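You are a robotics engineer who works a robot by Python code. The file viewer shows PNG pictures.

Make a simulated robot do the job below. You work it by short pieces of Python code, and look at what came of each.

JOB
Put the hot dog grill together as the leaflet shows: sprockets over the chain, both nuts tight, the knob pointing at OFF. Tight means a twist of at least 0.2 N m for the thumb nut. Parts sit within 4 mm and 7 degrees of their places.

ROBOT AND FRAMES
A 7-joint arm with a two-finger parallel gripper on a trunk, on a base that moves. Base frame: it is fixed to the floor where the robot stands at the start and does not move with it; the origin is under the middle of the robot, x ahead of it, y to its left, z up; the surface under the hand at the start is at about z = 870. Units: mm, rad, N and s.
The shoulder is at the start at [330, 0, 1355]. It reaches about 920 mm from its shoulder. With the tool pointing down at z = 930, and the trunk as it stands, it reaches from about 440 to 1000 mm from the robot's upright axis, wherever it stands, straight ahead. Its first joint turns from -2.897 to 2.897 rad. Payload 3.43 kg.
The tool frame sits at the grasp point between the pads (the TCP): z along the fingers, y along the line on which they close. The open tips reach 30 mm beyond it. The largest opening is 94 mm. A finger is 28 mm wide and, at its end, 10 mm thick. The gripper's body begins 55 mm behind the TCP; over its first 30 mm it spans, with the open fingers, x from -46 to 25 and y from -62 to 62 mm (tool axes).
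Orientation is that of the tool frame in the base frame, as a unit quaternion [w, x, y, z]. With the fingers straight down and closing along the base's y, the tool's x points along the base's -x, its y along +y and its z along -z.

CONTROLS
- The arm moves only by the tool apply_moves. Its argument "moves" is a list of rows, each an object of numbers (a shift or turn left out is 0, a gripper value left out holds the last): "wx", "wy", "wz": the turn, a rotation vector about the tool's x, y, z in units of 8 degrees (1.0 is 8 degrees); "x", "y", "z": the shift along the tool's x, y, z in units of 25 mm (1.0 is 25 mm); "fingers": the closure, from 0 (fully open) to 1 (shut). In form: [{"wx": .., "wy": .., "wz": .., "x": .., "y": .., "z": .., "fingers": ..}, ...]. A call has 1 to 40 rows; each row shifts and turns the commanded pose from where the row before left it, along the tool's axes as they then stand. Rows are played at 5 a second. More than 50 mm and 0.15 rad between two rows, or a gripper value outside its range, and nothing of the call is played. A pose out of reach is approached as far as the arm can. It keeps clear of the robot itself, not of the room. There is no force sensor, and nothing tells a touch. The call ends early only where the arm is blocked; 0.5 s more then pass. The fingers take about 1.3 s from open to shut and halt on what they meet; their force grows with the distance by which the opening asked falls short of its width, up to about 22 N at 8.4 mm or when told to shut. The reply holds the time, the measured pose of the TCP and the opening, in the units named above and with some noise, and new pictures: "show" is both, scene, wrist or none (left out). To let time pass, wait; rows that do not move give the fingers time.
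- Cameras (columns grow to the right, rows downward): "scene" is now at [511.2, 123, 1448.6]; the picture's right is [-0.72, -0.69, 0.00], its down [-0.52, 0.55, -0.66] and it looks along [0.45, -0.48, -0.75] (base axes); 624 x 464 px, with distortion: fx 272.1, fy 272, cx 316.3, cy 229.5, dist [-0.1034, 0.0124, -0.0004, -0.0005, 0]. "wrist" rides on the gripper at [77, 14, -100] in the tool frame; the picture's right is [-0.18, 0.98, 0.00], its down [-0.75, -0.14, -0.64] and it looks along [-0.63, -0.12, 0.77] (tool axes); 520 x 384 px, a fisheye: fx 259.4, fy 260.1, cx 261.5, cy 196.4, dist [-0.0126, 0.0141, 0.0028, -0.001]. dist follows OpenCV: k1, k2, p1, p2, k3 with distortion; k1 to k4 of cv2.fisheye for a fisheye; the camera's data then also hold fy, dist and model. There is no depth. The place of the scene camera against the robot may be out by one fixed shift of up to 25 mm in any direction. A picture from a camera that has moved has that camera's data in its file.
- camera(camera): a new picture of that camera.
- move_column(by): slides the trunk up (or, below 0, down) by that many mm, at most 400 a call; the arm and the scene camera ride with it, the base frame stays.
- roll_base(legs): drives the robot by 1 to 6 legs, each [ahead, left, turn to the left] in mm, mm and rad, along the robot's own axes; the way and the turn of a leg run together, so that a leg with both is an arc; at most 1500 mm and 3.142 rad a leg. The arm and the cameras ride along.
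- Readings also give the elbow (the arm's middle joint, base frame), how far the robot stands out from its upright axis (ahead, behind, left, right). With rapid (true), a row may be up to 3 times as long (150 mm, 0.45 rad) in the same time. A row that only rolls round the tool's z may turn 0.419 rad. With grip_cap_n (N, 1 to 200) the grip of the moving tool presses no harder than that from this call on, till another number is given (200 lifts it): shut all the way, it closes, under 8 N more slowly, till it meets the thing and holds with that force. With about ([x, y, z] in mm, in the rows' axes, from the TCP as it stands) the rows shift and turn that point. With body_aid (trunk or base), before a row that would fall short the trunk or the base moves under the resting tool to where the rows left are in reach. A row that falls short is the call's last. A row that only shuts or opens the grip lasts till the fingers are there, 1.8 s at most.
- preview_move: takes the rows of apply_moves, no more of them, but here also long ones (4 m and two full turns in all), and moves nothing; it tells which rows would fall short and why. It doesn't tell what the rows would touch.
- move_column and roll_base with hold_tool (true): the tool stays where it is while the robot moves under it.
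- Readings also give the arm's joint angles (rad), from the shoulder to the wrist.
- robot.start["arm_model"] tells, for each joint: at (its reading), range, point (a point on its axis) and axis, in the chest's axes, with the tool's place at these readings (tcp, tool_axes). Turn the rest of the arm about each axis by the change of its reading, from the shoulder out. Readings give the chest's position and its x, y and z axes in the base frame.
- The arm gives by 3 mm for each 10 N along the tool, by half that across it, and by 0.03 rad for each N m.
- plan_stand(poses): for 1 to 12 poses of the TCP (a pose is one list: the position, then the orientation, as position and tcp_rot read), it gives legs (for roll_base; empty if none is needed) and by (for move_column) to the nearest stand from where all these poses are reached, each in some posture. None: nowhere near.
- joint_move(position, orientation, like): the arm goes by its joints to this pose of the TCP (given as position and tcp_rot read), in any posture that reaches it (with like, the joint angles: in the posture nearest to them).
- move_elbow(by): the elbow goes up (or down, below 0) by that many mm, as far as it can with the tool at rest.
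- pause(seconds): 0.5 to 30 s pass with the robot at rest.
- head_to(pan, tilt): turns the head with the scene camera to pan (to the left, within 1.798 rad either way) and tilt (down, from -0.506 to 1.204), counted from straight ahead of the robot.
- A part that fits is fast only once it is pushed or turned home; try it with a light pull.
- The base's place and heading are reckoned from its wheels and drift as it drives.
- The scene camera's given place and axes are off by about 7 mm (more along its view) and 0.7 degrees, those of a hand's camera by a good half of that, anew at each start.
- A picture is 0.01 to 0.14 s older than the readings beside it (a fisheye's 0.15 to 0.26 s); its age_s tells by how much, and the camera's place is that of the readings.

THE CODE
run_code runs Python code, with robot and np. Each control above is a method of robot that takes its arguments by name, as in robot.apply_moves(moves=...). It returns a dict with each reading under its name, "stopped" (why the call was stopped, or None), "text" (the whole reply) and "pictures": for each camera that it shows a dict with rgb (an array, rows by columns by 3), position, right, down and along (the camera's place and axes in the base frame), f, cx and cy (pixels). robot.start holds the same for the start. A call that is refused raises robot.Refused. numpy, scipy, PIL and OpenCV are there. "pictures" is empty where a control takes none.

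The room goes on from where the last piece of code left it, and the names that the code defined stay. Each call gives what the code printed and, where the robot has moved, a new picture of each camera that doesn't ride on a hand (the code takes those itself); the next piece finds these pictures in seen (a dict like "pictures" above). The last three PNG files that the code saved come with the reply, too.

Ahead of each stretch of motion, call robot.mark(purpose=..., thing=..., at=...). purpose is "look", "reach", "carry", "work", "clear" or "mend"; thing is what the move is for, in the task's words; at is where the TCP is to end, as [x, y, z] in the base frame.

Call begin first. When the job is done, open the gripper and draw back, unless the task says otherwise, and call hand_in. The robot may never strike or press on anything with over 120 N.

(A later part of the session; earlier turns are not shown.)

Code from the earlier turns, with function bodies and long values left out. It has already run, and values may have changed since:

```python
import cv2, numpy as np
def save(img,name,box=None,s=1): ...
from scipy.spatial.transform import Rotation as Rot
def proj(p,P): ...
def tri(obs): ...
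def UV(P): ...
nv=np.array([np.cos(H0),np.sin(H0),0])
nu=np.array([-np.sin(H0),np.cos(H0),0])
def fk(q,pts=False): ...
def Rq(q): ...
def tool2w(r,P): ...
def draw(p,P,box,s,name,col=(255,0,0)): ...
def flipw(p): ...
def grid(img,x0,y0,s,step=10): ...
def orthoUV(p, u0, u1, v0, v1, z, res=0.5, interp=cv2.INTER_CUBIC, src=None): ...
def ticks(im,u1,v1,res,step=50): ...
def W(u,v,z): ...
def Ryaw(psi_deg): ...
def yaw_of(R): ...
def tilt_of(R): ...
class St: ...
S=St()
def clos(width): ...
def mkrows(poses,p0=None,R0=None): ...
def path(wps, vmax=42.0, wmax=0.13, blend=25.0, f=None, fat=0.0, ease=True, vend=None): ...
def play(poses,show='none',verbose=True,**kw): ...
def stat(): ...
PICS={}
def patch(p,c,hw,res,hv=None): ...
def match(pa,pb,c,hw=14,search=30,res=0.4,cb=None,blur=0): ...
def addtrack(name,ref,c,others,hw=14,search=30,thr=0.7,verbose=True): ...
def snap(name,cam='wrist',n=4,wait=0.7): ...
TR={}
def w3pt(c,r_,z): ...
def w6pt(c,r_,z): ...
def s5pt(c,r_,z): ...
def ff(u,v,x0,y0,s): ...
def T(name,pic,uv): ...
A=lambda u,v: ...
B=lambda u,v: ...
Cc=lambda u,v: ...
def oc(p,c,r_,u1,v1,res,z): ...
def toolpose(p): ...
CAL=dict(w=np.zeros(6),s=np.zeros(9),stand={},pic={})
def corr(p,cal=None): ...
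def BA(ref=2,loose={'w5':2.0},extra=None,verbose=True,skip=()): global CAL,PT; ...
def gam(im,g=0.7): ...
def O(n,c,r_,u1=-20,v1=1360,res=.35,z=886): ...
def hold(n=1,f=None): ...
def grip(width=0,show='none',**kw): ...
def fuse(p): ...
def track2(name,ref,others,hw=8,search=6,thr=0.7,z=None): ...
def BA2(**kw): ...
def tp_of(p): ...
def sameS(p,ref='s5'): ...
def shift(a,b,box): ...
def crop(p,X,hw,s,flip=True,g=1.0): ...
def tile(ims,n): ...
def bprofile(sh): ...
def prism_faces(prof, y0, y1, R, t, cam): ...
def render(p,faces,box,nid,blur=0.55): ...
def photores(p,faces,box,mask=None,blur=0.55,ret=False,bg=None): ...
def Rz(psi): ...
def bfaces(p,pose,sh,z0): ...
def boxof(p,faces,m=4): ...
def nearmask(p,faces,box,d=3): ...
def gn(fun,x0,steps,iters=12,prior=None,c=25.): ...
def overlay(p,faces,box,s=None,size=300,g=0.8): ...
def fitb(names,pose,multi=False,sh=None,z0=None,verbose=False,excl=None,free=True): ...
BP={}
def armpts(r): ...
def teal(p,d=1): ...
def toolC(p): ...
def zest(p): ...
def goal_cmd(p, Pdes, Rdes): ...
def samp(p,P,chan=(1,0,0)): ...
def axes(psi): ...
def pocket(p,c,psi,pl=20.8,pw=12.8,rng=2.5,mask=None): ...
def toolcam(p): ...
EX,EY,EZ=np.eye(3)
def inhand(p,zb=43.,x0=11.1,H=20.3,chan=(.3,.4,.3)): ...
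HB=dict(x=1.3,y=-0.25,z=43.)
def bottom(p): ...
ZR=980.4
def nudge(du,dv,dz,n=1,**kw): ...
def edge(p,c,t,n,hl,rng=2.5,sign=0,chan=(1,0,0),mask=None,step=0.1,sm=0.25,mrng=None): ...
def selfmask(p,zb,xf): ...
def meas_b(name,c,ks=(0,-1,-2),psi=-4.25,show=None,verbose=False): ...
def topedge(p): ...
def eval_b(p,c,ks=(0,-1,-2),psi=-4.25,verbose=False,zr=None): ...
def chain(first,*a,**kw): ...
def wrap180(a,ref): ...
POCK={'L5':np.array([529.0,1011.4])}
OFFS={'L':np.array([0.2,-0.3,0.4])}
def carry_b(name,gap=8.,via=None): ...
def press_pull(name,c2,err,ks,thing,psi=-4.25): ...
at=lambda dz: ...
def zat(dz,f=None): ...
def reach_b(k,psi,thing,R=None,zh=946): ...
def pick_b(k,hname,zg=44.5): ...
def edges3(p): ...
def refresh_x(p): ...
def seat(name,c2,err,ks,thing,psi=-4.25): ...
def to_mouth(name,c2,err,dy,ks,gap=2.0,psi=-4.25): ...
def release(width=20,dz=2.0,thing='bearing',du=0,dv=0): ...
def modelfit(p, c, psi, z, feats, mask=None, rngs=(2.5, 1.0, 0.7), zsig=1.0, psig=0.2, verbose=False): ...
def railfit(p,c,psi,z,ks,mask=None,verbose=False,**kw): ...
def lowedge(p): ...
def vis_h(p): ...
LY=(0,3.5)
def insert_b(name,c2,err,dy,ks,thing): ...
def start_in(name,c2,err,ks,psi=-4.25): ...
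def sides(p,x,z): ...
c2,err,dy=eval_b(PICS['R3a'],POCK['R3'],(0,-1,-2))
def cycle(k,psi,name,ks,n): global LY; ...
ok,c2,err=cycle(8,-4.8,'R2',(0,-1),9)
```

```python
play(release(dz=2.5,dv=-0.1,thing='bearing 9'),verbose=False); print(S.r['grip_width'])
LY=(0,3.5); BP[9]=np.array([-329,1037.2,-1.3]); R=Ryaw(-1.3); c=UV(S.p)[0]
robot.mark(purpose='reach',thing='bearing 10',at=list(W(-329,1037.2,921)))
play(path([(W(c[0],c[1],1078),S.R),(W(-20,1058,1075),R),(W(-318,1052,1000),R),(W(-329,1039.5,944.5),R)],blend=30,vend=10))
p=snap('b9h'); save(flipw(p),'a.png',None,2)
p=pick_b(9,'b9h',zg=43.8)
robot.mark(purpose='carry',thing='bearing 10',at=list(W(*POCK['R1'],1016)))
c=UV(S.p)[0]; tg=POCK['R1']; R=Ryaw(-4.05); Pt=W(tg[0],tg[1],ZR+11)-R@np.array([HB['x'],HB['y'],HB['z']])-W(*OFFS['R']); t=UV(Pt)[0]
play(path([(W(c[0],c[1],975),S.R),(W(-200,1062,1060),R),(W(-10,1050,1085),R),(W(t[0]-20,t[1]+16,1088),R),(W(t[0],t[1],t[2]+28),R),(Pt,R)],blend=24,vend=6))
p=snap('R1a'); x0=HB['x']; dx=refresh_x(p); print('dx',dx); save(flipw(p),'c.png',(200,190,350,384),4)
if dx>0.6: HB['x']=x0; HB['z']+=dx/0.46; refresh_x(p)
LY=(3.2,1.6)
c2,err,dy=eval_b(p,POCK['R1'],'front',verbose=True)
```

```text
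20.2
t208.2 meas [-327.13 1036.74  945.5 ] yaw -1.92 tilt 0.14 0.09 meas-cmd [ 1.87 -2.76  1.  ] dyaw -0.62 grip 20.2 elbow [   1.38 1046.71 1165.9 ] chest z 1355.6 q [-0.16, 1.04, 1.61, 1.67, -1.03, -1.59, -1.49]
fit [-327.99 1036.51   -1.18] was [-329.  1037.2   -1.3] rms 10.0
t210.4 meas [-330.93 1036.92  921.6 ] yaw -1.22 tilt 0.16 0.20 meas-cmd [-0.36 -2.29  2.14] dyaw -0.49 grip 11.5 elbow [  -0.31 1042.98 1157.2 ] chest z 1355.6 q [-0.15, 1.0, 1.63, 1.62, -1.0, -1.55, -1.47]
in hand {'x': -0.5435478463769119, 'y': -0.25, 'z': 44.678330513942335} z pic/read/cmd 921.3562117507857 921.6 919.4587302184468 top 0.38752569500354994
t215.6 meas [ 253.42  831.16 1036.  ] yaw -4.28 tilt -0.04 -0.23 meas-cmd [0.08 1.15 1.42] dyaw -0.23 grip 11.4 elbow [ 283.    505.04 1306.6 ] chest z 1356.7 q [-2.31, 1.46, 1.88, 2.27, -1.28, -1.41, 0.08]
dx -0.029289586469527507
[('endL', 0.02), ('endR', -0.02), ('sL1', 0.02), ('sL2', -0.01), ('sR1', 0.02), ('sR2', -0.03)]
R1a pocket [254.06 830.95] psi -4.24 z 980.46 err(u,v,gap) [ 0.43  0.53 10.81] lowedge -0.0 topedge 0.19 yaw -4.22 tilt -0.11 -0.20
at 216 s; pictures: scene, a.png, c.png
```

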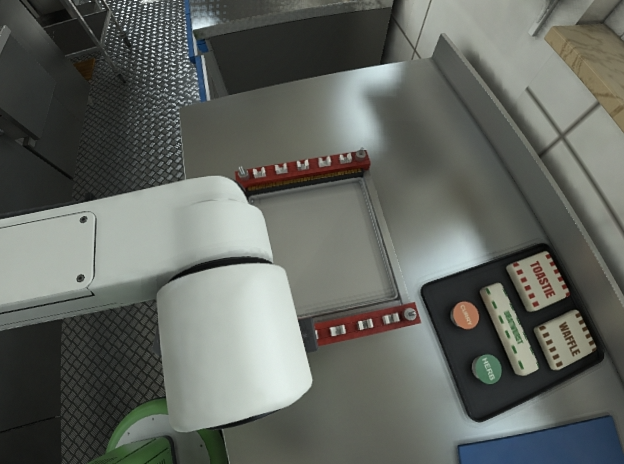

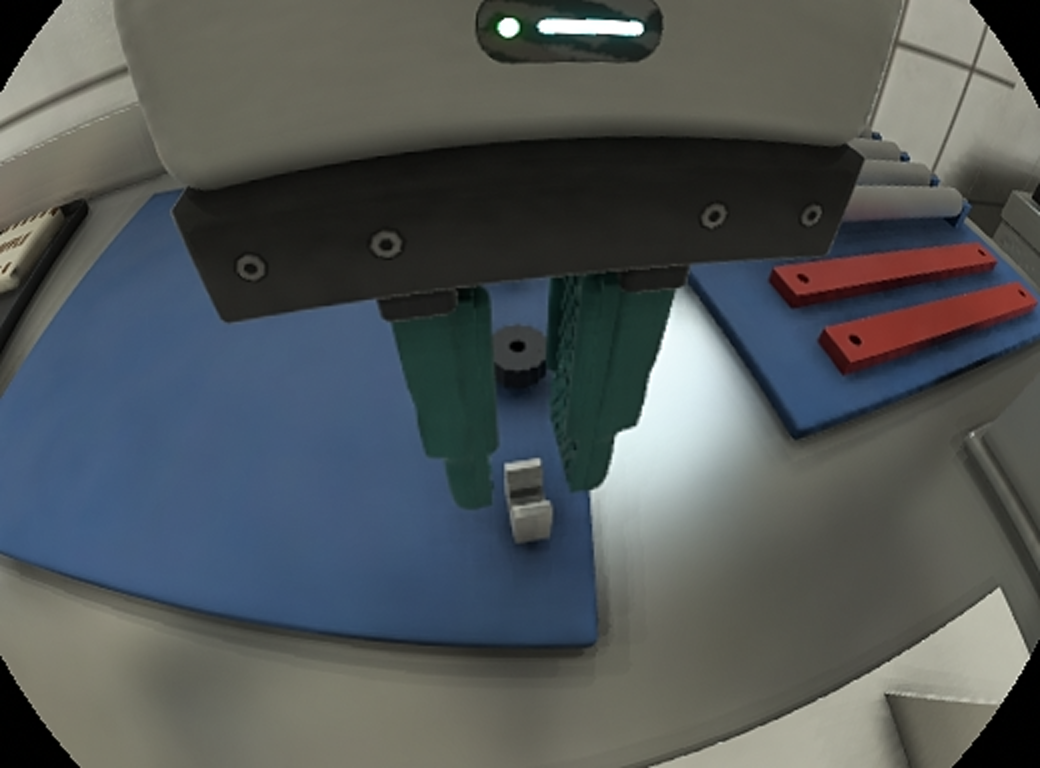

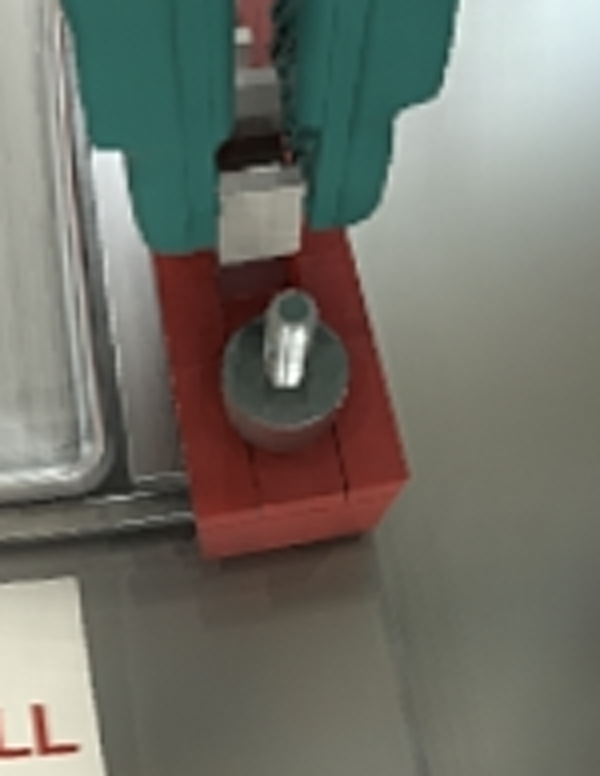

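```python
ok,c2,err=insert_b('R1',c2,err,dy,'front','bearing 10'); print(ok)
```

```text
R1m0 pocket [252.56 829.61] psi -4.30 z 979.92 err(u,v,gap) [-0.44 -0.47  3.58] lowedge -0.02 topedge 0.3 yaw -4.30 tilt -0.28 -0.15
R1i pocket [253.61 830.22] psi -4.27 z 979.73 err(u,v,gap) [-0.07  0.03 -4.13] lowedge -1.27 topedge 0.52 yaw -4.24 tilt -0.17 -0.04
R1p pocket [253.34 830.65] psi -4.33 z 979.87 err(u,v,gap) [ 0.16  0.   -8.7 ] lowedge -3.9 topedge -3.17 yaw -4.40 tilt -0.27 0.06
showing 16.232035339996205
False
at 218 s; pictures: scene, a.png, b.png
```

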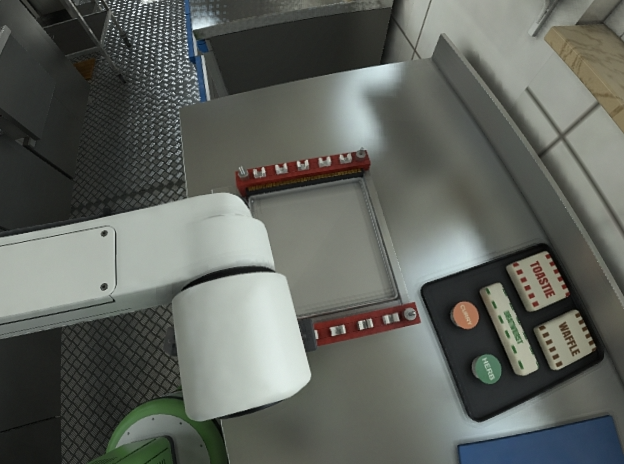

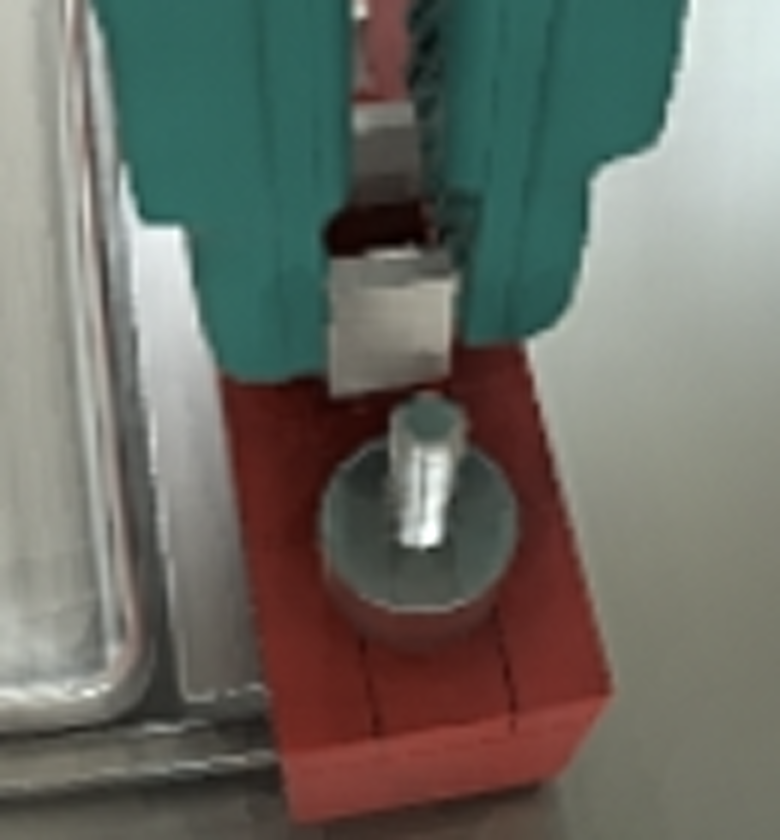

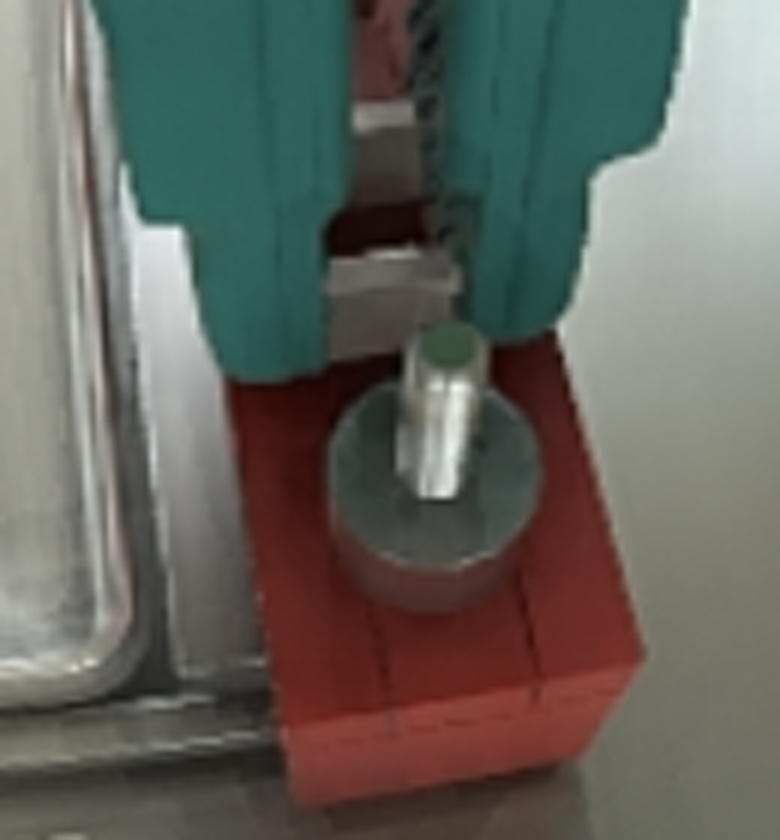

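```python
LY=(0,3.5)
ims=[gam(ticks(orthoUV(corr(PICS[n]),-800,-420,1130,1380,900,0.4),-420,1380,0.4,20)) for n in ('b8h','w6b')]
save(tile(ims,1),'a.png')
ims=[gam(ticks(orthoUV(corr(PICS[n]),-800,-420,1130,1380,900,0.4),-420,1380,0.4,20)) for n in ('w5','s4')]
save(tile(ims,1),'b.png')
save(tile([crop(PICS[n],(-485,1182,900),hw,230/hw,g=.8) for n,hw in (('b8h',36),('b8c',40),('w7',26),('w9',26),('w6b',24),('w5',16))],3),'c.png')
```

```text
at 218 s; pictures: a.png, b.png, c.png
```

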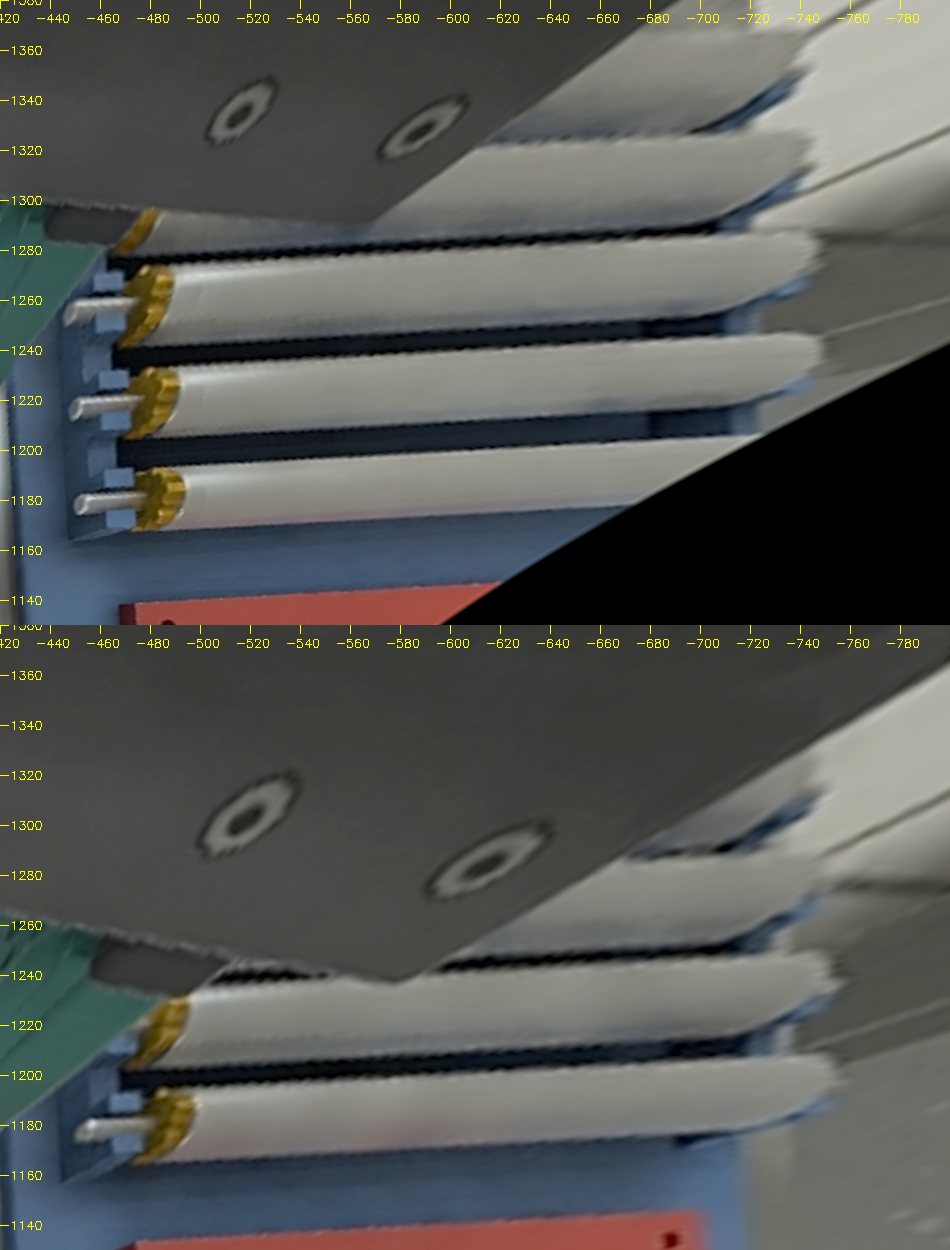

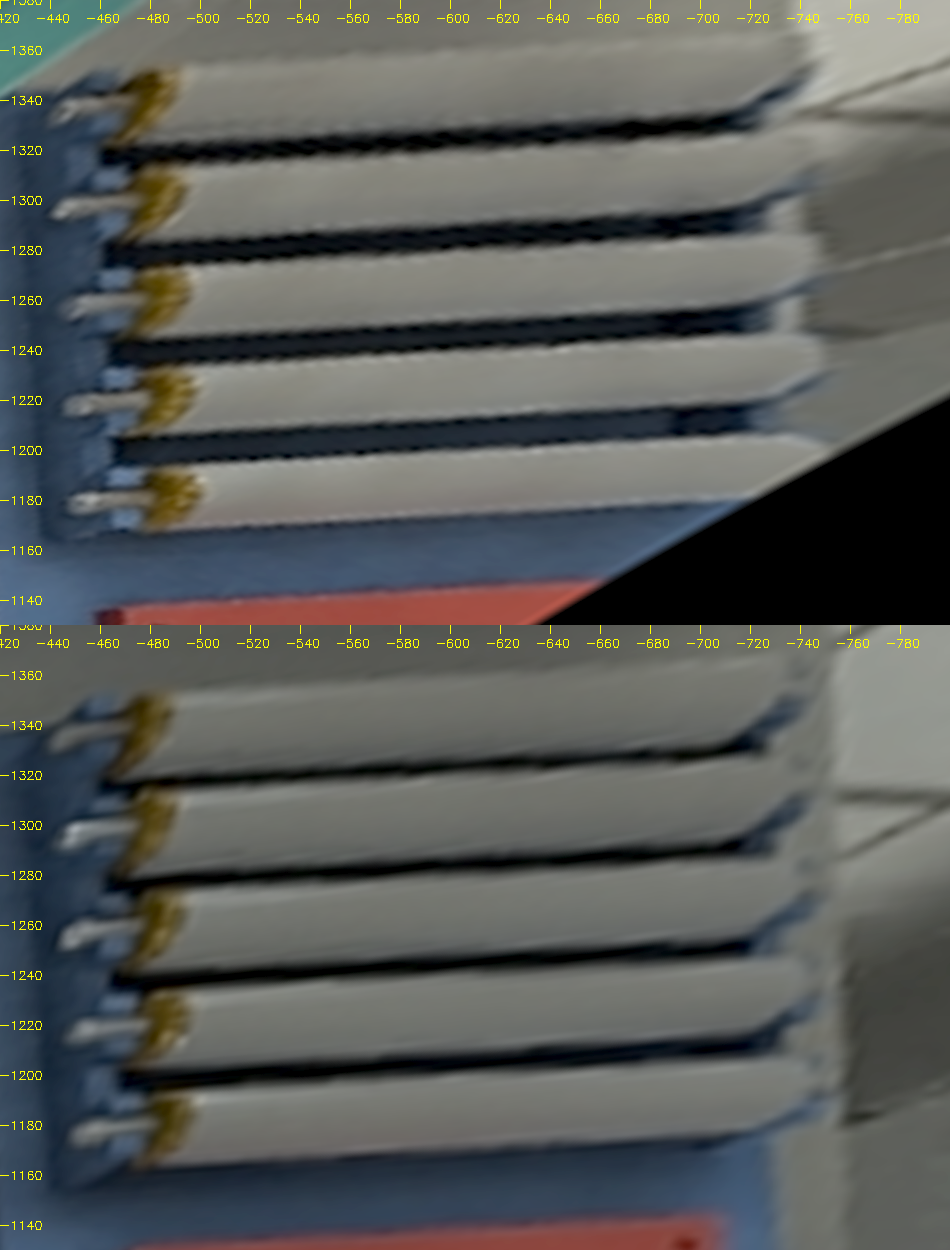

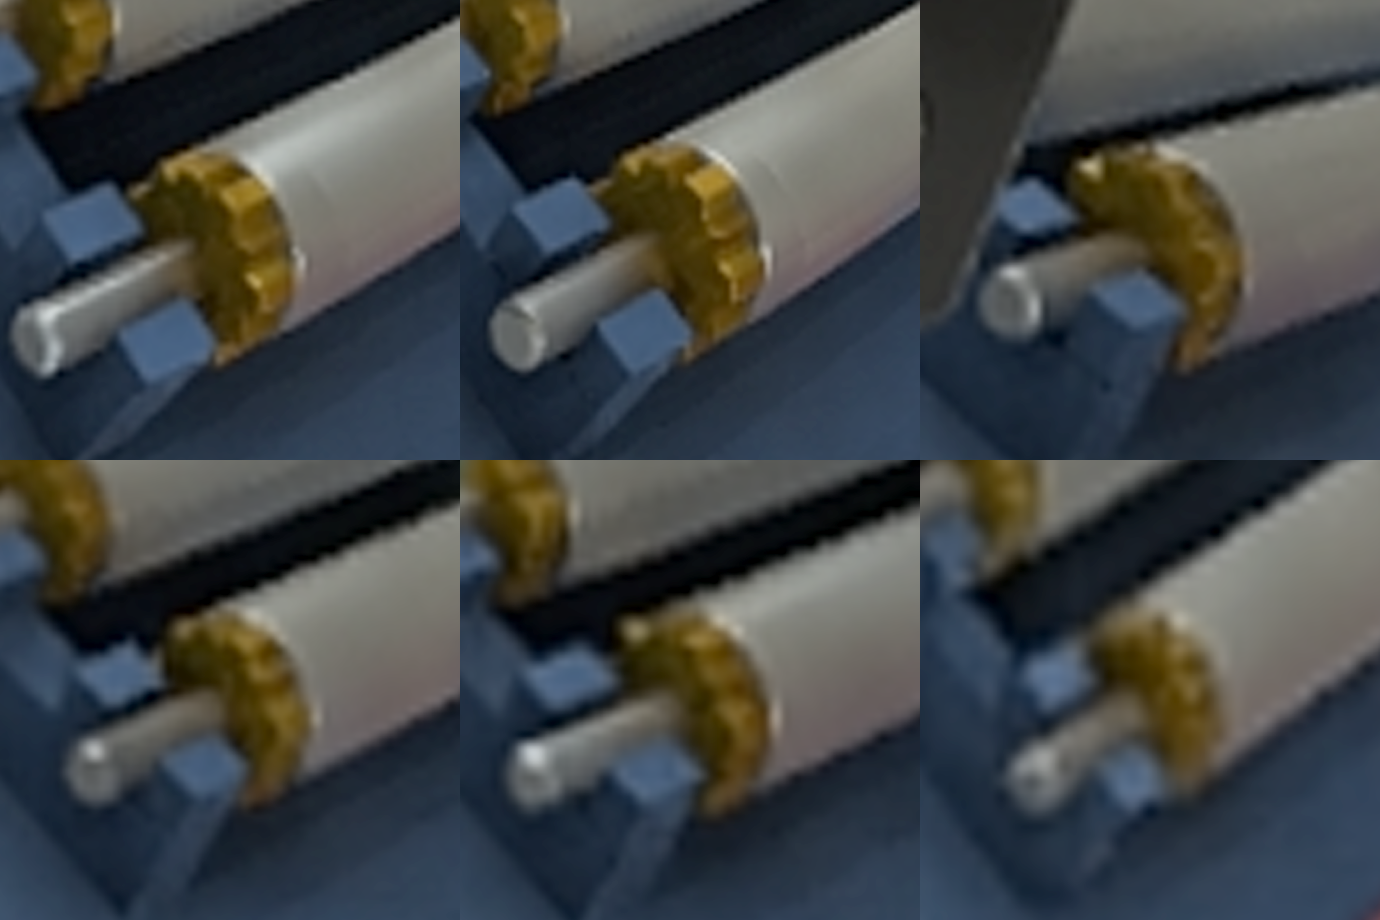

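```python
def uncrop(p,X,hw,s,cx,cy,flip=True):
    c=proj(corr(p),W(*X))[0]; N=int(2*hw*s)
    if p['cam']=='wrist' and flip: cx,cy=N-1-cx,N-1-cy
    return np.array([c[0]-hw+cx/s,c[1]-hw+cy/s])
obs=[(corr(PICS[n]),uncrop(PICS[n],(-485,1182,900),hw,230/hw,*q)) for n,hw,q in (('b8h',36,(35,343)),('b8c',40,(57,338)),('w7',26,(83,302)),('w9',26,(93,316)),('w6b',24,(70,316)),('w5',16,(115,325)))]
X,e=tri(obs); print('tip',UV(X),e)
def cyl_edges(p,C_,d,r,ts,rng=3,mask=None,chan=(1,1,0.)):
    # silhouette offsets of a cylinder (point C_, direction d); returns (t, side, offset, normal)
    cam=np.array(p['position']); out=[]
    for t in ts:
        c=C_+d*t; w_=c-cam; w_-=d*(w_@d); D=np.linalg.norm(w_); w_/=D; n=np.cross(d,w_)
        for sd in (1,-1):
            nn=sd*n*np.sqrt(1-(r/D)**2)-w_*r/D
            o,s=edge(p,c+nn*r,d,nn,6,rng,-1,chan,mask=mask)
            if o is not None and s>8: out.append((t,sd,o,nn))
    return out
def dirpsi(psi,slope=0): return nu*np.cos(np.radians(psi))-nv*np.sin(np.radians(psi))+EZ*slope
def fitcyl(names,c,psi,r,ts,fix_r=False,zsig=100,masks=None,rngs=(3,1.5,1)):
    c=np.array(c,float); z0=c[2]
    for rng in rngs:
        d=dirpsi(psi); a=np.cross(d,EZ); a*=np.sign(a@nv); A_=[];y=[]
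        for i,n in enumerate(names):
            for t,sd,o,nn in cyl_edges(corr(PICS[n]),W(*c),d,r,ts,rng,None if masks is None else masks[i]):
                A_.append([nn@a,nn@EZ,-t*np.pi/180*(nn@a),1]); y.append(o)
        N=len(y); A_+= [[0,0,0,100 if fix_r else 1e-3],[0,0.3/zsig,0,0]]; y+=[0,(z0-c[2])*0.3/zsig]; A_=np.array(A_);y=np.array(y); w_=np.ones(len(y))
        for j in range(5):
            x=np.linalg.lstsq(A_*w_[:,None],y*w_,rcond=None)[0]; e=y-A_@x; w_=1/np.sqrt(1+(e/0.4)**2)
        c=UV(W(*c)+a*x[0]+EZ*x[1])[0]; psi+=x[2]; r+=x[3]
    return c,psi,r,N,np.sqrt(np.mean(e[:N]**2))
print(fitcyl(['b8h','b8c','w7','w9','w6b','w5'],(-603,1186,900),2.8,13,np.arange(-90,110,20)))
print(fitcyl(['b8h','b8c','w5'],(-601,1226,900),2.8,13,np.arange(-90,110,20)))
print(fitcyl(['b8h','w5'],(-599,1266,900),2.8,13,np.arange(-90,110,20)))
```

```text
tip [[-454.97 1178.93  897.7 ]] [1.0, 0.6, 0.5, 1.1, 0.8, 0.2]
(array([-602.9 , 1187.98,  896.23]), np.float64(3.122481033769073), np.float64(12.571852252664335), 114, np.float64(0.2806529651870735))
(array([-600.94, 1227.15,  896.8 ]), np.float64(3.185389833816992), np.float64(12.515155648439764), 60, np.float64(0.3177970797235151))
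(array([-598.92, 1267.72,  894.6 ]), np.float64(3.1564729411915953), np.float64(12.72344501995397), 40, np.float64(0.21996568682481102))
at 218 s; pictures: none, as the robot has not moved
```

```python
def standT(stand,r):
    if stand not in CAL['stand']: return np.eye(3),np.zeros(3)
    e=CAL['stand'][stand]; o=np.r_[r['robot x, y, heading'][:2],0]; Rz_=Rot.from_euler('z',np.radians(e[2])).as_matrix()
    return Rz_, o-Rz_@o+np.array([e[0],e[1],0])
def toolC(p):
    pt,Rt=toolpose(p)
    if p['name'] in CAL['pic']:
        e=CAL['pic'][p['name']]; Re=Rot.from_rotvec(np.radians(e[3:])).as_matrix(); c=np.array(p['position'])
        pt=c+e[:3]+Re@(pt-c); Rt=Re@Rt
    A_,t_=standT(p['stand'],p['r']); return A_@pt+t_,A_@Rt
def meas():
    A_,t_=standT(S.stand,S.r); return A_@np.array(S.r['position'])+t_,A_@Rq(S.r['tcp_rot'])
def stat():
    r=S.r; P_,R=meas(); m=UV(P_)[0]; c=UV(S.p)[0]; A_,t_=standT(S.stand,r)
    print('t%.1f meas'%r['clock'],m,'yaw %.2f tilt %.2f %.2f'%(yaw_of(R),*tilt_of(R)),'meas-cmd',m-c,'dyaw %.2f'%(yaw_of(R)-yaw_of(S.R)),'grip',r['grip_width'],'elbow',UV(A_@r['elbow']+t_)[0],'chest z',r['chest position'][2],'q',np.round(r['joint angles'],2).tolist())
def chestT(r): 
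    ax=np.array(r['chest axes']); h=np.arctan2(ax[0][1],ax[0][0]); return np.r_[r['chest position'][:2],0],h
def roll(du,dv):
    r0=S.r; c0,h0=chestT(r0); A0,t0=standT(S.stand,r0)
    d=A0.T@W(du,dv,0); dl=Rot.from_euler('z',-h0).apply(d)
    r=robot.roll_base(legs=[[float(dl[0]),float(dl[1]),0.0]]); print(r['text'])
    c1,h1=chestT(r); Rd=Rot.from_euler('z',h1-h0).as_matrix()
    P_=A0.T@(S.p-t0); R_=A0.T@S.R
    P_=c1+Rd@(P_-c0); R_=Rd@R_
    old=CAL['stand'].get(S.stand,np.zeros(3)).copy(); S.stand+=1; CAL['stand'][S.stand]=old; S.r=r
    A1,t1=standT(S.stand,r); S.p=A1@P_+t1; S.R=A1@R_
    if r['stopped']: S.p,S.R=meas()
    stat(); print('shoulder',UV(A1@np.array(r['chest position'])+t1))
def set_stand(e):
    A0,t0=standT(S.stand,S.r); P_=A0.T@(S.p-t0); R_=A0.T@S.R
    CAL['stand'][S.stand]=np.array(e,float); A1,t1=standT(S.stand,S.r); S.p=A1@P_+t1; S.R=A1@R_
play(release(dz=2.5,thing='bearing 10'),verbose=False); print(S.r['grip_width'])
robot.mark(purpose='reach',thing='roller 1',at=list(W(-605,1183,921)))
c=UV(S.p)[0]
play(path([(W(c[0],c[1],1075),S.R),(W(130,1000,1090),Ryaw(-35)),(W(0,1110,1090),Ryaw(-65))],blend=35,f=clos(44),fat=0.25))
s=snap('s11','scene',8); sameS(s)
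save(gam(ticks(orthoUV(corr(s),200,590,760,1080,992,0.35),590,1080,0.35,20)),'a.png')
# fold the steady offset between command and reading into the tracked command
G=Rot.from_euler('z',-0.17,degrees=True).as_matrix(); piv=W(400,900,0); S.p=piv+G@(S.p-piv)+W(0,-0.7,1.7); S.R=G@S.R
roll(-237,-14)
```

```text
20.0
t221.7 meas [  -2.42 1107.45 1091.1 ] yaw -65.13 tilt 0.25 -0.03 meas-cmd [-2.42 -2.55  1.1 ] dyaw -0.13 grip 44.2 elbow [ 288.43  946.55 1302.1 ] chest z 1354.5 q [-1.04, 1.44, 1.64, 2.02, -1.43, -1.57, 0.16]
clock: 224.4
position: [881.5, -689.9, 1091.6]
tcp_rot: [-0.001, 0.712, 0.703, 0.001]
grip_width: 44.2
joint angles: [-1.047, 1.388, 1.607, 2.019, -1.388, -1.621, 0.166]
elbow: [859.1, -362.9, 1288.7]
trunk travel left (down, up): [-553.0, 57.0]
robot x, y, heading: [240.3, -397.3, -0.448]
stands out: [809.0, 450.0, 372.0, 323.0]
chest position: [537.9, -537.0, 1357.8]
chest axes: [[0.9027, -0.4304, -0.0002], [0.4304, 0.9027, -0.0002], [0.0003, 0.0, 1.0]]
head pan, tilt: [1.3, 1.199]
t224.4 meas [-236.56 1094.09 1091.6 ] yaw -64.88 tilt 0.15 -0.07 meas-cmd [-1.55 -1.45 -0.1 ] dyaw -0.05 grip 44.2 elbow [  47.96  931.37 1288.7 ] chest z 1357.8 q [-1.05, 1.39, 1.61, 2.02, -1.39, -1.62, 0.17]
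shoulder [[-248.76  718.21 1357.8 ]]
at 224 s; pictures: scene, a.png
```

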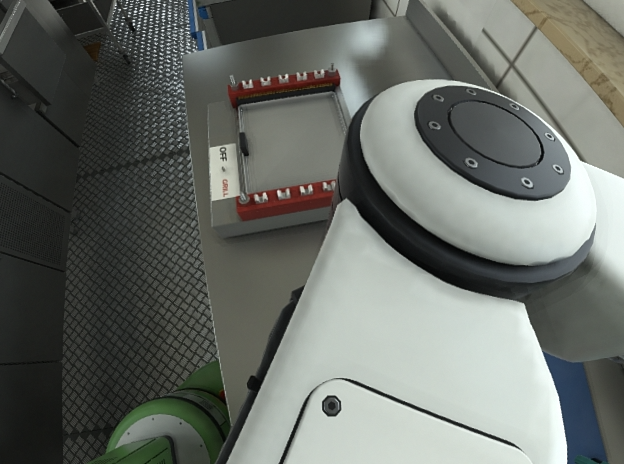

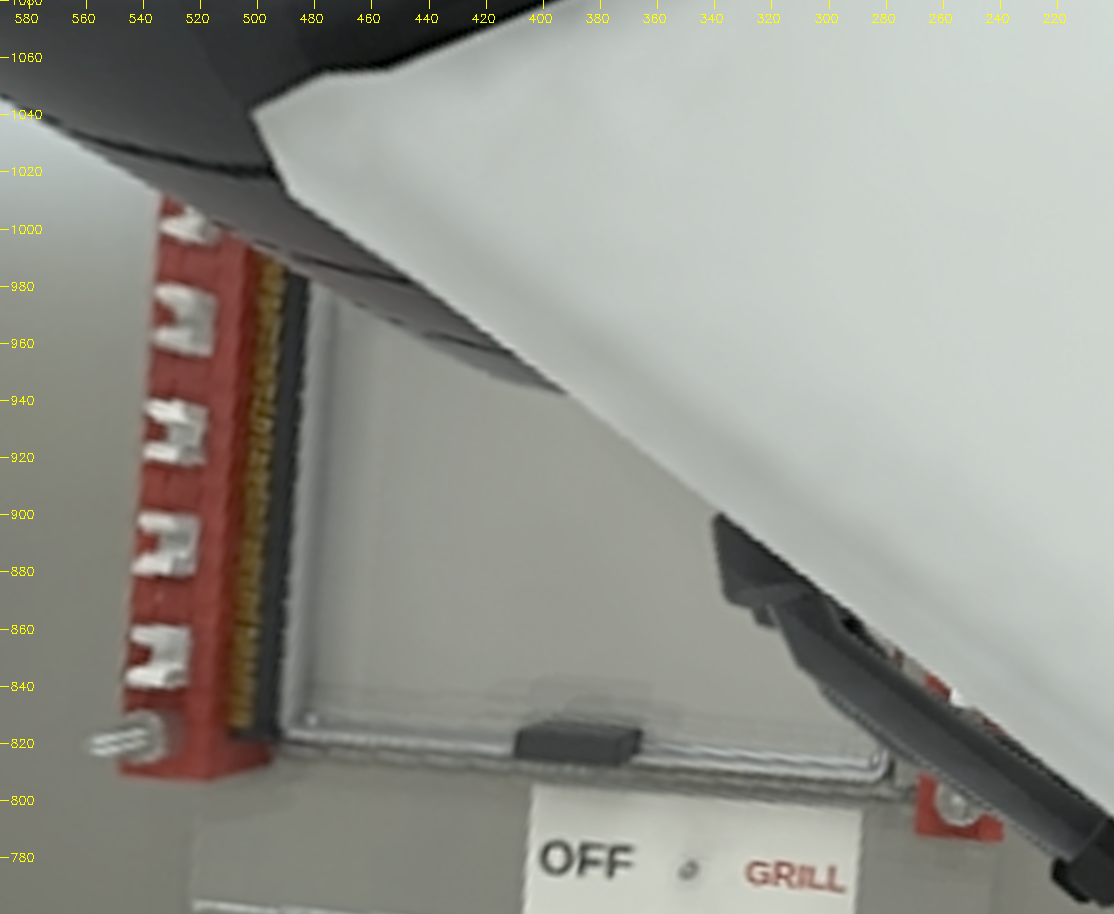

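```python
p=snap('r0'); save(flipw(p),'a.png',None,2)
def Rlean(psi,lean):
    # tool yaw psi, fingers leaning away from the robot (towards +v) about the tool's x
    R0=Ryaw(psi); Rl=R0@Rot.from_euler('x',lean,degrees=True).as_matrix()
    if (Rl[:,2]@nv)*lean<0: Rl=R0@Rot.from_euler('x',-lean,degrees=True).as_matrix()
    return Rl
RPSI=3.15; ROL={i:UV(W(-604.8,1187.6,896.5)+axes(RPSI)[0]*40*(i-1))[0] for i in range(1,6)}
R=Rlean(RPSI-90,8); Ph=W(*ROL[1])-R[:,2]*125
pp=path([(Ph,R)],vend=10); print(robot.preview_move(moves=mkrows(pp))['text'])
play(pp)
p=snap('r1h'); save(flipw(p),'b.png',None,2)
pts,_=armpts(S.r); print(UV(pts))
save(gam(ticks(orthoUV(corr(p),-800,-480,1040,1380,896.5,0.3),-480,1380,0.3,20)),'c.png')
```

```text
every row is in reach
t227.2 meas [-607.56 1168.92 1018.  ] yaw -86.73 tilt 0.76 7.74 meas-cmd [-1.8  -1.31 -2.28] dyaw 0.12 grip 44.2 elbow [-289.35 1073.22 1261.5 ] chest z 1358.2 q [0.01, 1.3, 1.56, 1.27, -1.18, -1.48, 0.22]
[[-248.62  717.98 1458.5 ]
 [-248.58  717.96 1358.5 ]
 [-249.19  825.39 1329.12]
 [-288.05 1075.78 1261.14]
 [-377.94 1140.21 1244.71]
 [-609.6  1141.94 1221.34]
 [-608.66 1151.47 1152.  ]]
at 227 s; pictures: scene, a.png, b.png, c.png
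```

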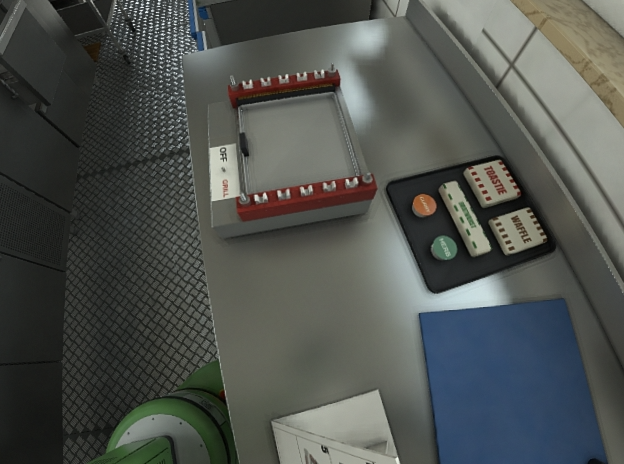

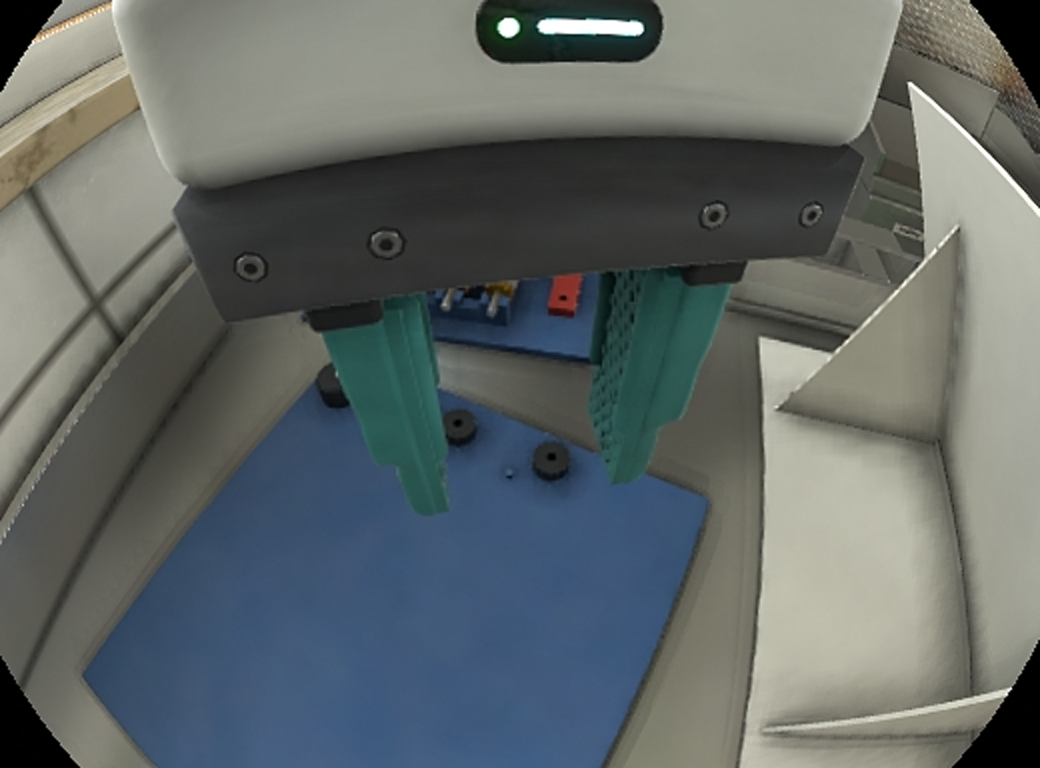

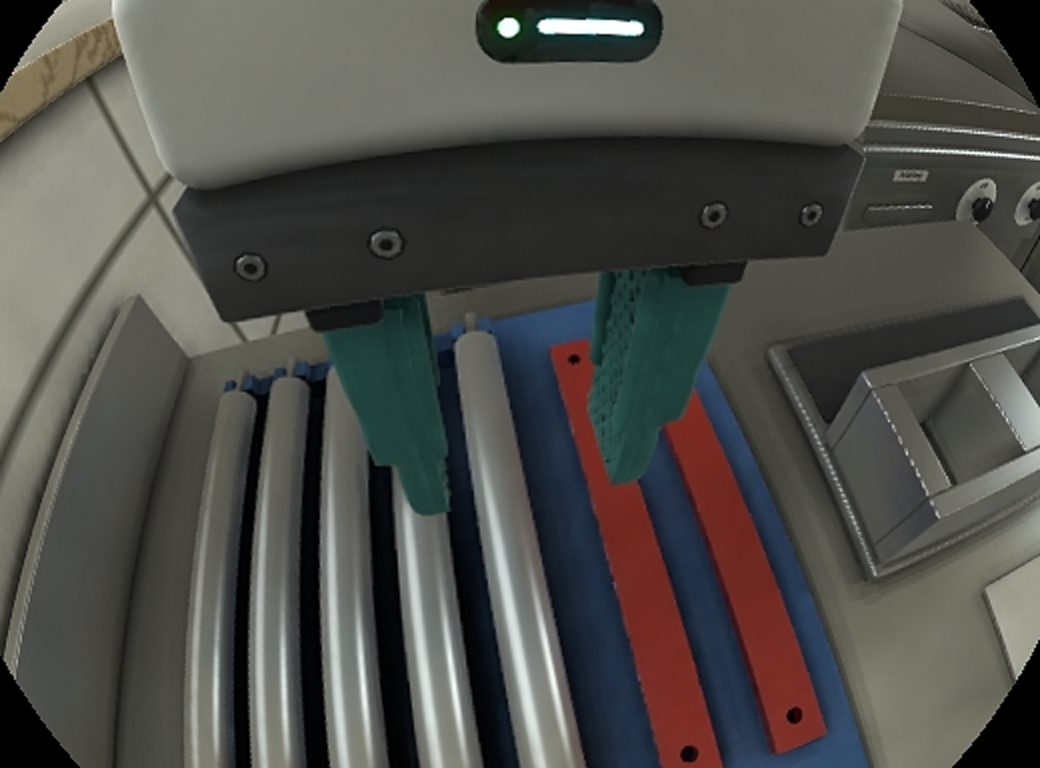

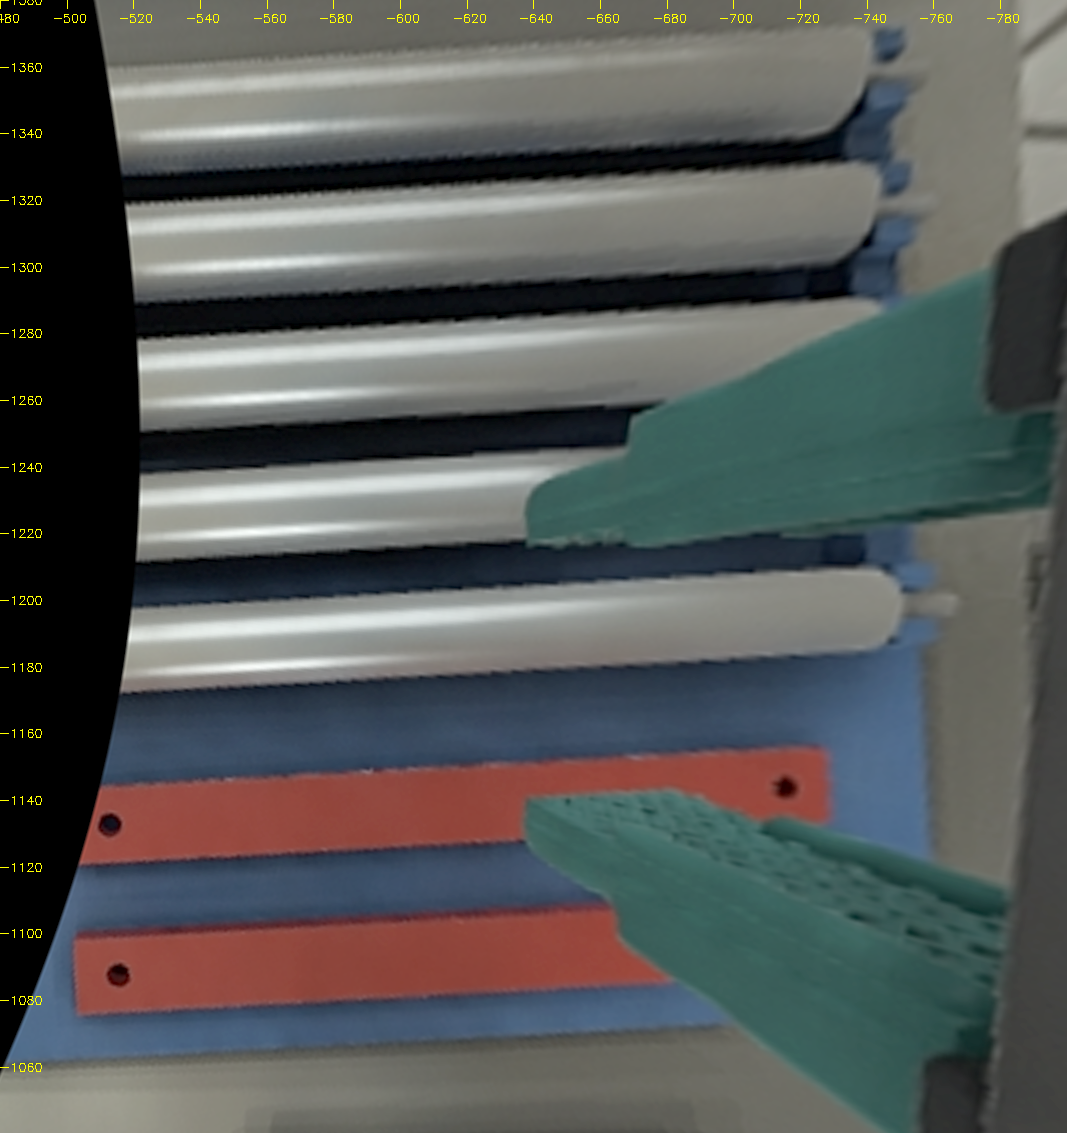

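```python
def circ(p,X,r,sign=1,chan=(1,0,0),rngs=(1.5,0.8),mask=None,coarse=0,n=24,ang=None,fix_r=False,minS=3):
    c=W(*X)
    if coarse:
        A_=patch(p,X,r+2+coarse,0.25)@np.array(chan,np.float32); yy,xx=np.mgrid[:int(round(2*(r+2)/.25)),:int(round(2*(r+2)/.25))]; Tm=(np.hypot(xx-(r+2)/.25,yy-(r+2)/.25)>r/.25).astype(np.float32)*sign
        M=cv2.matchTemplate(A_.astype(np.float32),cv2.GaussianBlur(Tm,(0,0),2),cv2.TM_CCOEFF_NORMED); _,mx,_,(j,i)=cv2.minMaxLoc(M)
        c=W(X[0]+coarse-j*.25,X[1]+coarse-i*.25,X[2])
        if mx<0.5: return None,0,9
    for rng in rngs:
        A_=[];y=[]
        for t in (np.linspace(0,2*np.pi,n,endpoint=False) if ang is None else np.radians(ang)):
            n_=nu*np.cos(t)+nv*np.sin(t); tt=np.cross(EZ,n_)
            o,s=edge(p,c+n_*r,tt,n_,min(r*0.15,1.0),rng,sign,chan,mask=mask)
            if o is not None and s>minS: A_.append([np.cos(t),np.sin(t),1]); y.append(o)
        if len(y)<7: return None,0,9
        N=len(y); A_=np.array(A_+[[0,0,30 if fix_r else 0.3]]); y=np.array(y+[0]); w_=np.ones(len(y))
        for j in range(5):
            x=np.linalg.lstsq(A_*w_[:,None],y*w_,rcond=None)[0]; e=y-A_@x; w_=1/np.sqrt(1+(e/0.2)**2)
        c=c+W(x[0],x[1],0); r+=x[2]
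    return UV(c)[0],r,float(np.median(np.abs(e[:N])))
s=snap('s12','scene',8,wait=0)
for k in ('bh1','bh2','bh3','bh4','nut1','nut2'):
    o=[]
    for n in ('w5','w6b','w7','w8','w9','b8h','b8c','b9h','b9c','b7h','r0','r1h'):
        pc=corr(PICS[n]); uv=proj(pc,W(*PT[k]))[0]
        if not(6<uv[0]<513 and 6<uv[1]<(235 if 90<uv[0]<420 else 330)) or teal(pc,3)[int(uv[1]),int(uv[0])]: continue
        c_,r_,e=circ(pc,PT[k],3.3 if k[0]=='b' else 2.8,1,(1,0,0) if k[0]=='b' else (1,1,1),coarse=9 if n[0]=='r' else 5)
        if c_ is not None and e<0.25: TR[k][n]=proj(pc,W(*c_))[0]; o.append((n,np.round(c_[:2],1).tolist(),round(r_,1)))
    print(k,o)
for k,hw in (('curry',18),('herb',18),('brat',20),('toa1',18),('toa2',18),('waf',22)): track2(k,'w3',['s12','L5a'] if k in('curry','herb') else ['s12'],hw=hw,search=12,thr=0.75)
for k in ('off','grill'): track2(k,'s5',['s12'],hw=20,search=12)
track2('off','w11',['L2a','L2p','w12'],hw=18,search=6)
print(tile([],1) if 0 else '')
```

```text
bh1 [('w5', [-503.9, 1128.3], np.float64(3.4)), ('w6b', [-503.6, 1128.4], np.float64(3.5)), ('w7', [-504.0, 1128.3], np.float64(3.5)), ('w8', [-504.3, 1128.3], np.float64(3.5)), ('w9', [-504.1, 1128.1], np.float64(3.4)), ('b8h', [-500.9, 1128.6], np.float64(3.7)), ('b8c', [-502.4, 1129.1], np.float64(3.7)), ('r0', [-505.8, 1127.1], np.float64(2.9))]
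bh2 [('w5', [-506.7, 1081.0], np.float64(3.3)), ('w6b', [-507.0, 1080.4], np.float64(3.5)), ('w7', [-506.8, 1080.5], np.float64(3.6)), ('w8', [-507.4, 1080.3], np.float64(3.6)), ('w9', [-507.3, 1080.3], np.float64(3.4)), ('b8h', [-503.7, 1081.3], np.float64(3.7)), ('b9h', [-505.0, 1080.0], np.float64(3.4)), ('b9c', [-506.7, 1081.4], np.float64(3.5)), ('r1h', [-514.4, 1083.3], np.float64(3.6))]
bh3 [('w6b', [-721.8, 1140.2], np.float64(3.0)), ('w9', [-722.2, 1140.3], np.float64(3.3)), ('r1h', [-725.9, 1142.4], np.float64(3.2))]
bh4 [('w6b', [-720.6, 1092.3], np.float64(3.4)), ('b9h', [-717.5, 1091.9], np.float64(3.2))]
nut1 [('w5', [-339.8, 1102.9], np.float64(2.9)), ('w6b', [-339.4, 1102.3], np.float64(3.3)), ('w7', [-339.4, 1102.3], np.float64(3.2)), ('w8', [-339.1, 1102.5], np.float64(3.2)), ('w9', [-339.4, 1102.3], np.float64(3.2)), ('b9h', [-338.1, 1101.4], np.float64(3.0)), ('r0', [-342.0, 1100.9], np.float64(2.9))]
nut2 [('w5', [-350.0, 1171.8], np.float64(2.9)), ('w8', [-349.6, 1171.9], np.float64(3.1)), ('w9', [-349.5, 1171.8], np.float64(3.2)), ('b8h', [-348.4, 1171.8], np.float64(3.2)), ('b8c', [-349.1, 1172.3], np.float64(3.3)), ('b7h', [-346.0, 1171.9], np.float64(3.3)), ('r0', [-351.5, 1170.2], np.float64(2.9))]
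curry ['s12:0.78', 'L5a:0.81']
herb ['s12:0.89', 'L5a:0.79']
brat ['s12:0.91']
toa1 ['s12:0.96']
toa2 ['s12:0.97']
waf ['s12:0.97']
off ['s12:0.92']
grill ['s12:0.90']
off ['L2a:0.97', 'L2p:0.97', 'w12:0.95']
at 227 s; pictures: none, as the robot has not moved
```

```python
import copy
CAL_old=copy.deepcopy(CAL); PT_old=dict(PT)
st0=CAL['stand'][S.stand].copy()
loose={n:0.7 for n in PICS}; loose['w5']=2.0
BA(loose=loose)
CAL_new=copy.deepcopy(CAL)
print('old w',CAL_old['w'],'new',CAL['w'])
```

```text
w [ 0.2  -0.46  0.81 -0.47  0.72 -0.27] +- [0.39 0.75 1.01 0.1  0.08 0.07]
s [-3.28  5.75 14.41  0.37 -0.02 -0.09 18.85 -2.99 -6.63] +- [0.7  1.73 2.9  0.06 0.06 0.06 0.76 0.7  3.18]
stands {0: array([-4.29, -4.09,  0.17]), 1: array([0.52, 4.22, 0.02]), 3: array([ 1.4 ,  5.3 , -0.24])}
tip [ 0.49 13.92 47.45 29.82] err [[-2.0, -1.2], [-0.6, -0.7], [2.6, -0.5], [2.7, -0.1], [2.6, -0.0], [-0.1, -0.1], [0.9, 0.6], [0.1, 0.2], [0.9, -0.1]]
L2a 1 rms 0.17 pose [ 0.04 -0.94  0.45 -0.05  0.01  0.02] []
L2p 1 rms 0.15 pose [-0.67  0.06  0.34 -0.01  0.04 -0.02] []
L5a 2 rms 0.15 pose [-0.62  0.07 -0.18  0.03  0.05 -0.07] []
b7h 1 rms 0.09 pose [-0.38 -0.32  0.12 -0.01  0.02  0.01] []
b8c 2 rms 0.04 pose [-0.21 -0.08  0.1  -0.    0.01 -0.01] []
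b8h 3 rms 0.17 pose [-0.14 -0.75  1.08 -0.06  0.03  0.03] []
b9c 1 rms 0.18 pose [-0.57  0.25 -0.57  0.04  0.02 -0.03] []
b9h 3 rms 0.10 pose [-0.19 -0.42  0.15 -0.01 -0.   -0.02] []
r0 3 rms 0.14 pose [ 0.66 -0.71  0.39 -0.09 -0.05  0.04] []
r1h 2 rms 0.25 pose [-0.4   2.28  0.34  0.08  0.03  0.01] []
s0 17 rms 0.29 pose [-0.92 -0.77 -0.14 -0.01  0.04 -0.05] []
s1 7 rms 0.10 pose [ 0.11 -0.36  0.23 -0.04 -0.03  0.  ] []
s12 8 rms 0.10 pose [-0.19 -0.39  0.08 -0.02  0.01 -0.01] []
s2 8 rms 0.34 pose [-0.08  0.67  0.32  0.03 -0.01  0.01] []
s3 12 rms 0.30 pose [ 0.55  3.63 -0.3   0.03 -0.02 -0.02] []
s4 12 rms 0.25 pose [ 1.05  0.12  1.02  0.01 -0.04  0.11] []
s5 16 rms 0.12 pose [ 0.4   0.37 -0.52  0.03  0.    0.02] []
w0 10 rms 0.37 pose [ 0.69  2.35 -0.07  0.09 -0.13  0.04] []
w10 2 rms 0.16 pose [-0.05 -0.48 -0.04 -0.03  0.    0.01] []
w11 2 rms 0.15 pose [ 0.14 -0.06  0.11 -0.   -0.    0.  ] []
w12 1 rms 0.11 pose [ 0.15  0.71 -0.25  0.03 -0.01 -0.01] []
w2 6 rms 0.37 pose [ 0.08 -0.67 -1.59 -0.14  0.01  0.01] []
w3 8 rms 0.11 pose [-0.13 -0.33 -0.14 -0.02  0.01  0.01] []
w5 9 rms 0.17 pose [ 2.7   2.27  1.38 -0.05 -0.02 -0.18] []
w6b 6 rms 0.17 pose [-0.17  0.03 -0.09  0.01  0.02 -0.01] []
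w7 3 rms 0.11 pose [ 0.65  0.43 -0.3   0.02 -0.02 -0.01] []
w8 4 rms 0.20 pose [-0.51 -0.72 -0.09  0.02 -0.    0.01] []
w9 5 rms 0.13 pose [ 0.66  0.4  -1.    0.09 -0.05  0.01] []
{'curry': [203.5, 1152.8, 890.5], 'herb': [103.5, 1154.0, 890.4], 'brat': [153.7, 1228.2, 897.6], 'toa1': [233.7, 1337.2, 896.0], 'toa2': [197.0, 1337.6, 896.0], 'waf': [93.8, 1339.5, 890.1], 'bh1': [-504.0, 1126.4, 886.4], 'bh2': [-507.0, 1078.4, 886.2], 'bh3': [-719.5, 1137.6, 886.4], 'bh4': [-719.7, 1090.0, 887.5], 'off': [402.7, 766.5, 941.5], 'grill': [320.8, 759.6, 942.0], 'nut1': [-338.7, 1100.4, 893.5], 'nut2': [-348.9, 1170.2, 893.4], 'L2': [536.2, 889.0, 981.2], 'L3': [532.7, 928.9, 983.3], 'L4': [530.0, 968.4, 982.2], 'L5': [526.8, 1008.2, 982.2], 'R2': [249.4, 868.5, 981.0], 'R3': [246.6, 907.4, 983.0], 'R4': [244.1, 946.8, 983.6], 'R5': [240.9, 987.3, 982.5], 'leaf0': [-104.1, 901.1, 1132.2], 'leaf1': [-524.3, 897.7, 1132.3], 'leaf2': [-522.0, 745.6, 875.0], 'leaf3': [-104.6, 749.9, 873.0], 'labNL': [427.7, 737.8, 937.4]}
old w [ 0.6 -0.5  4.3 -0.5  0.7 -0.3] new [ 0.2 -0.5  0.8 -0.5  0.7 -0.3]
at 227 s; pictures: none, as the robot has not moved
```

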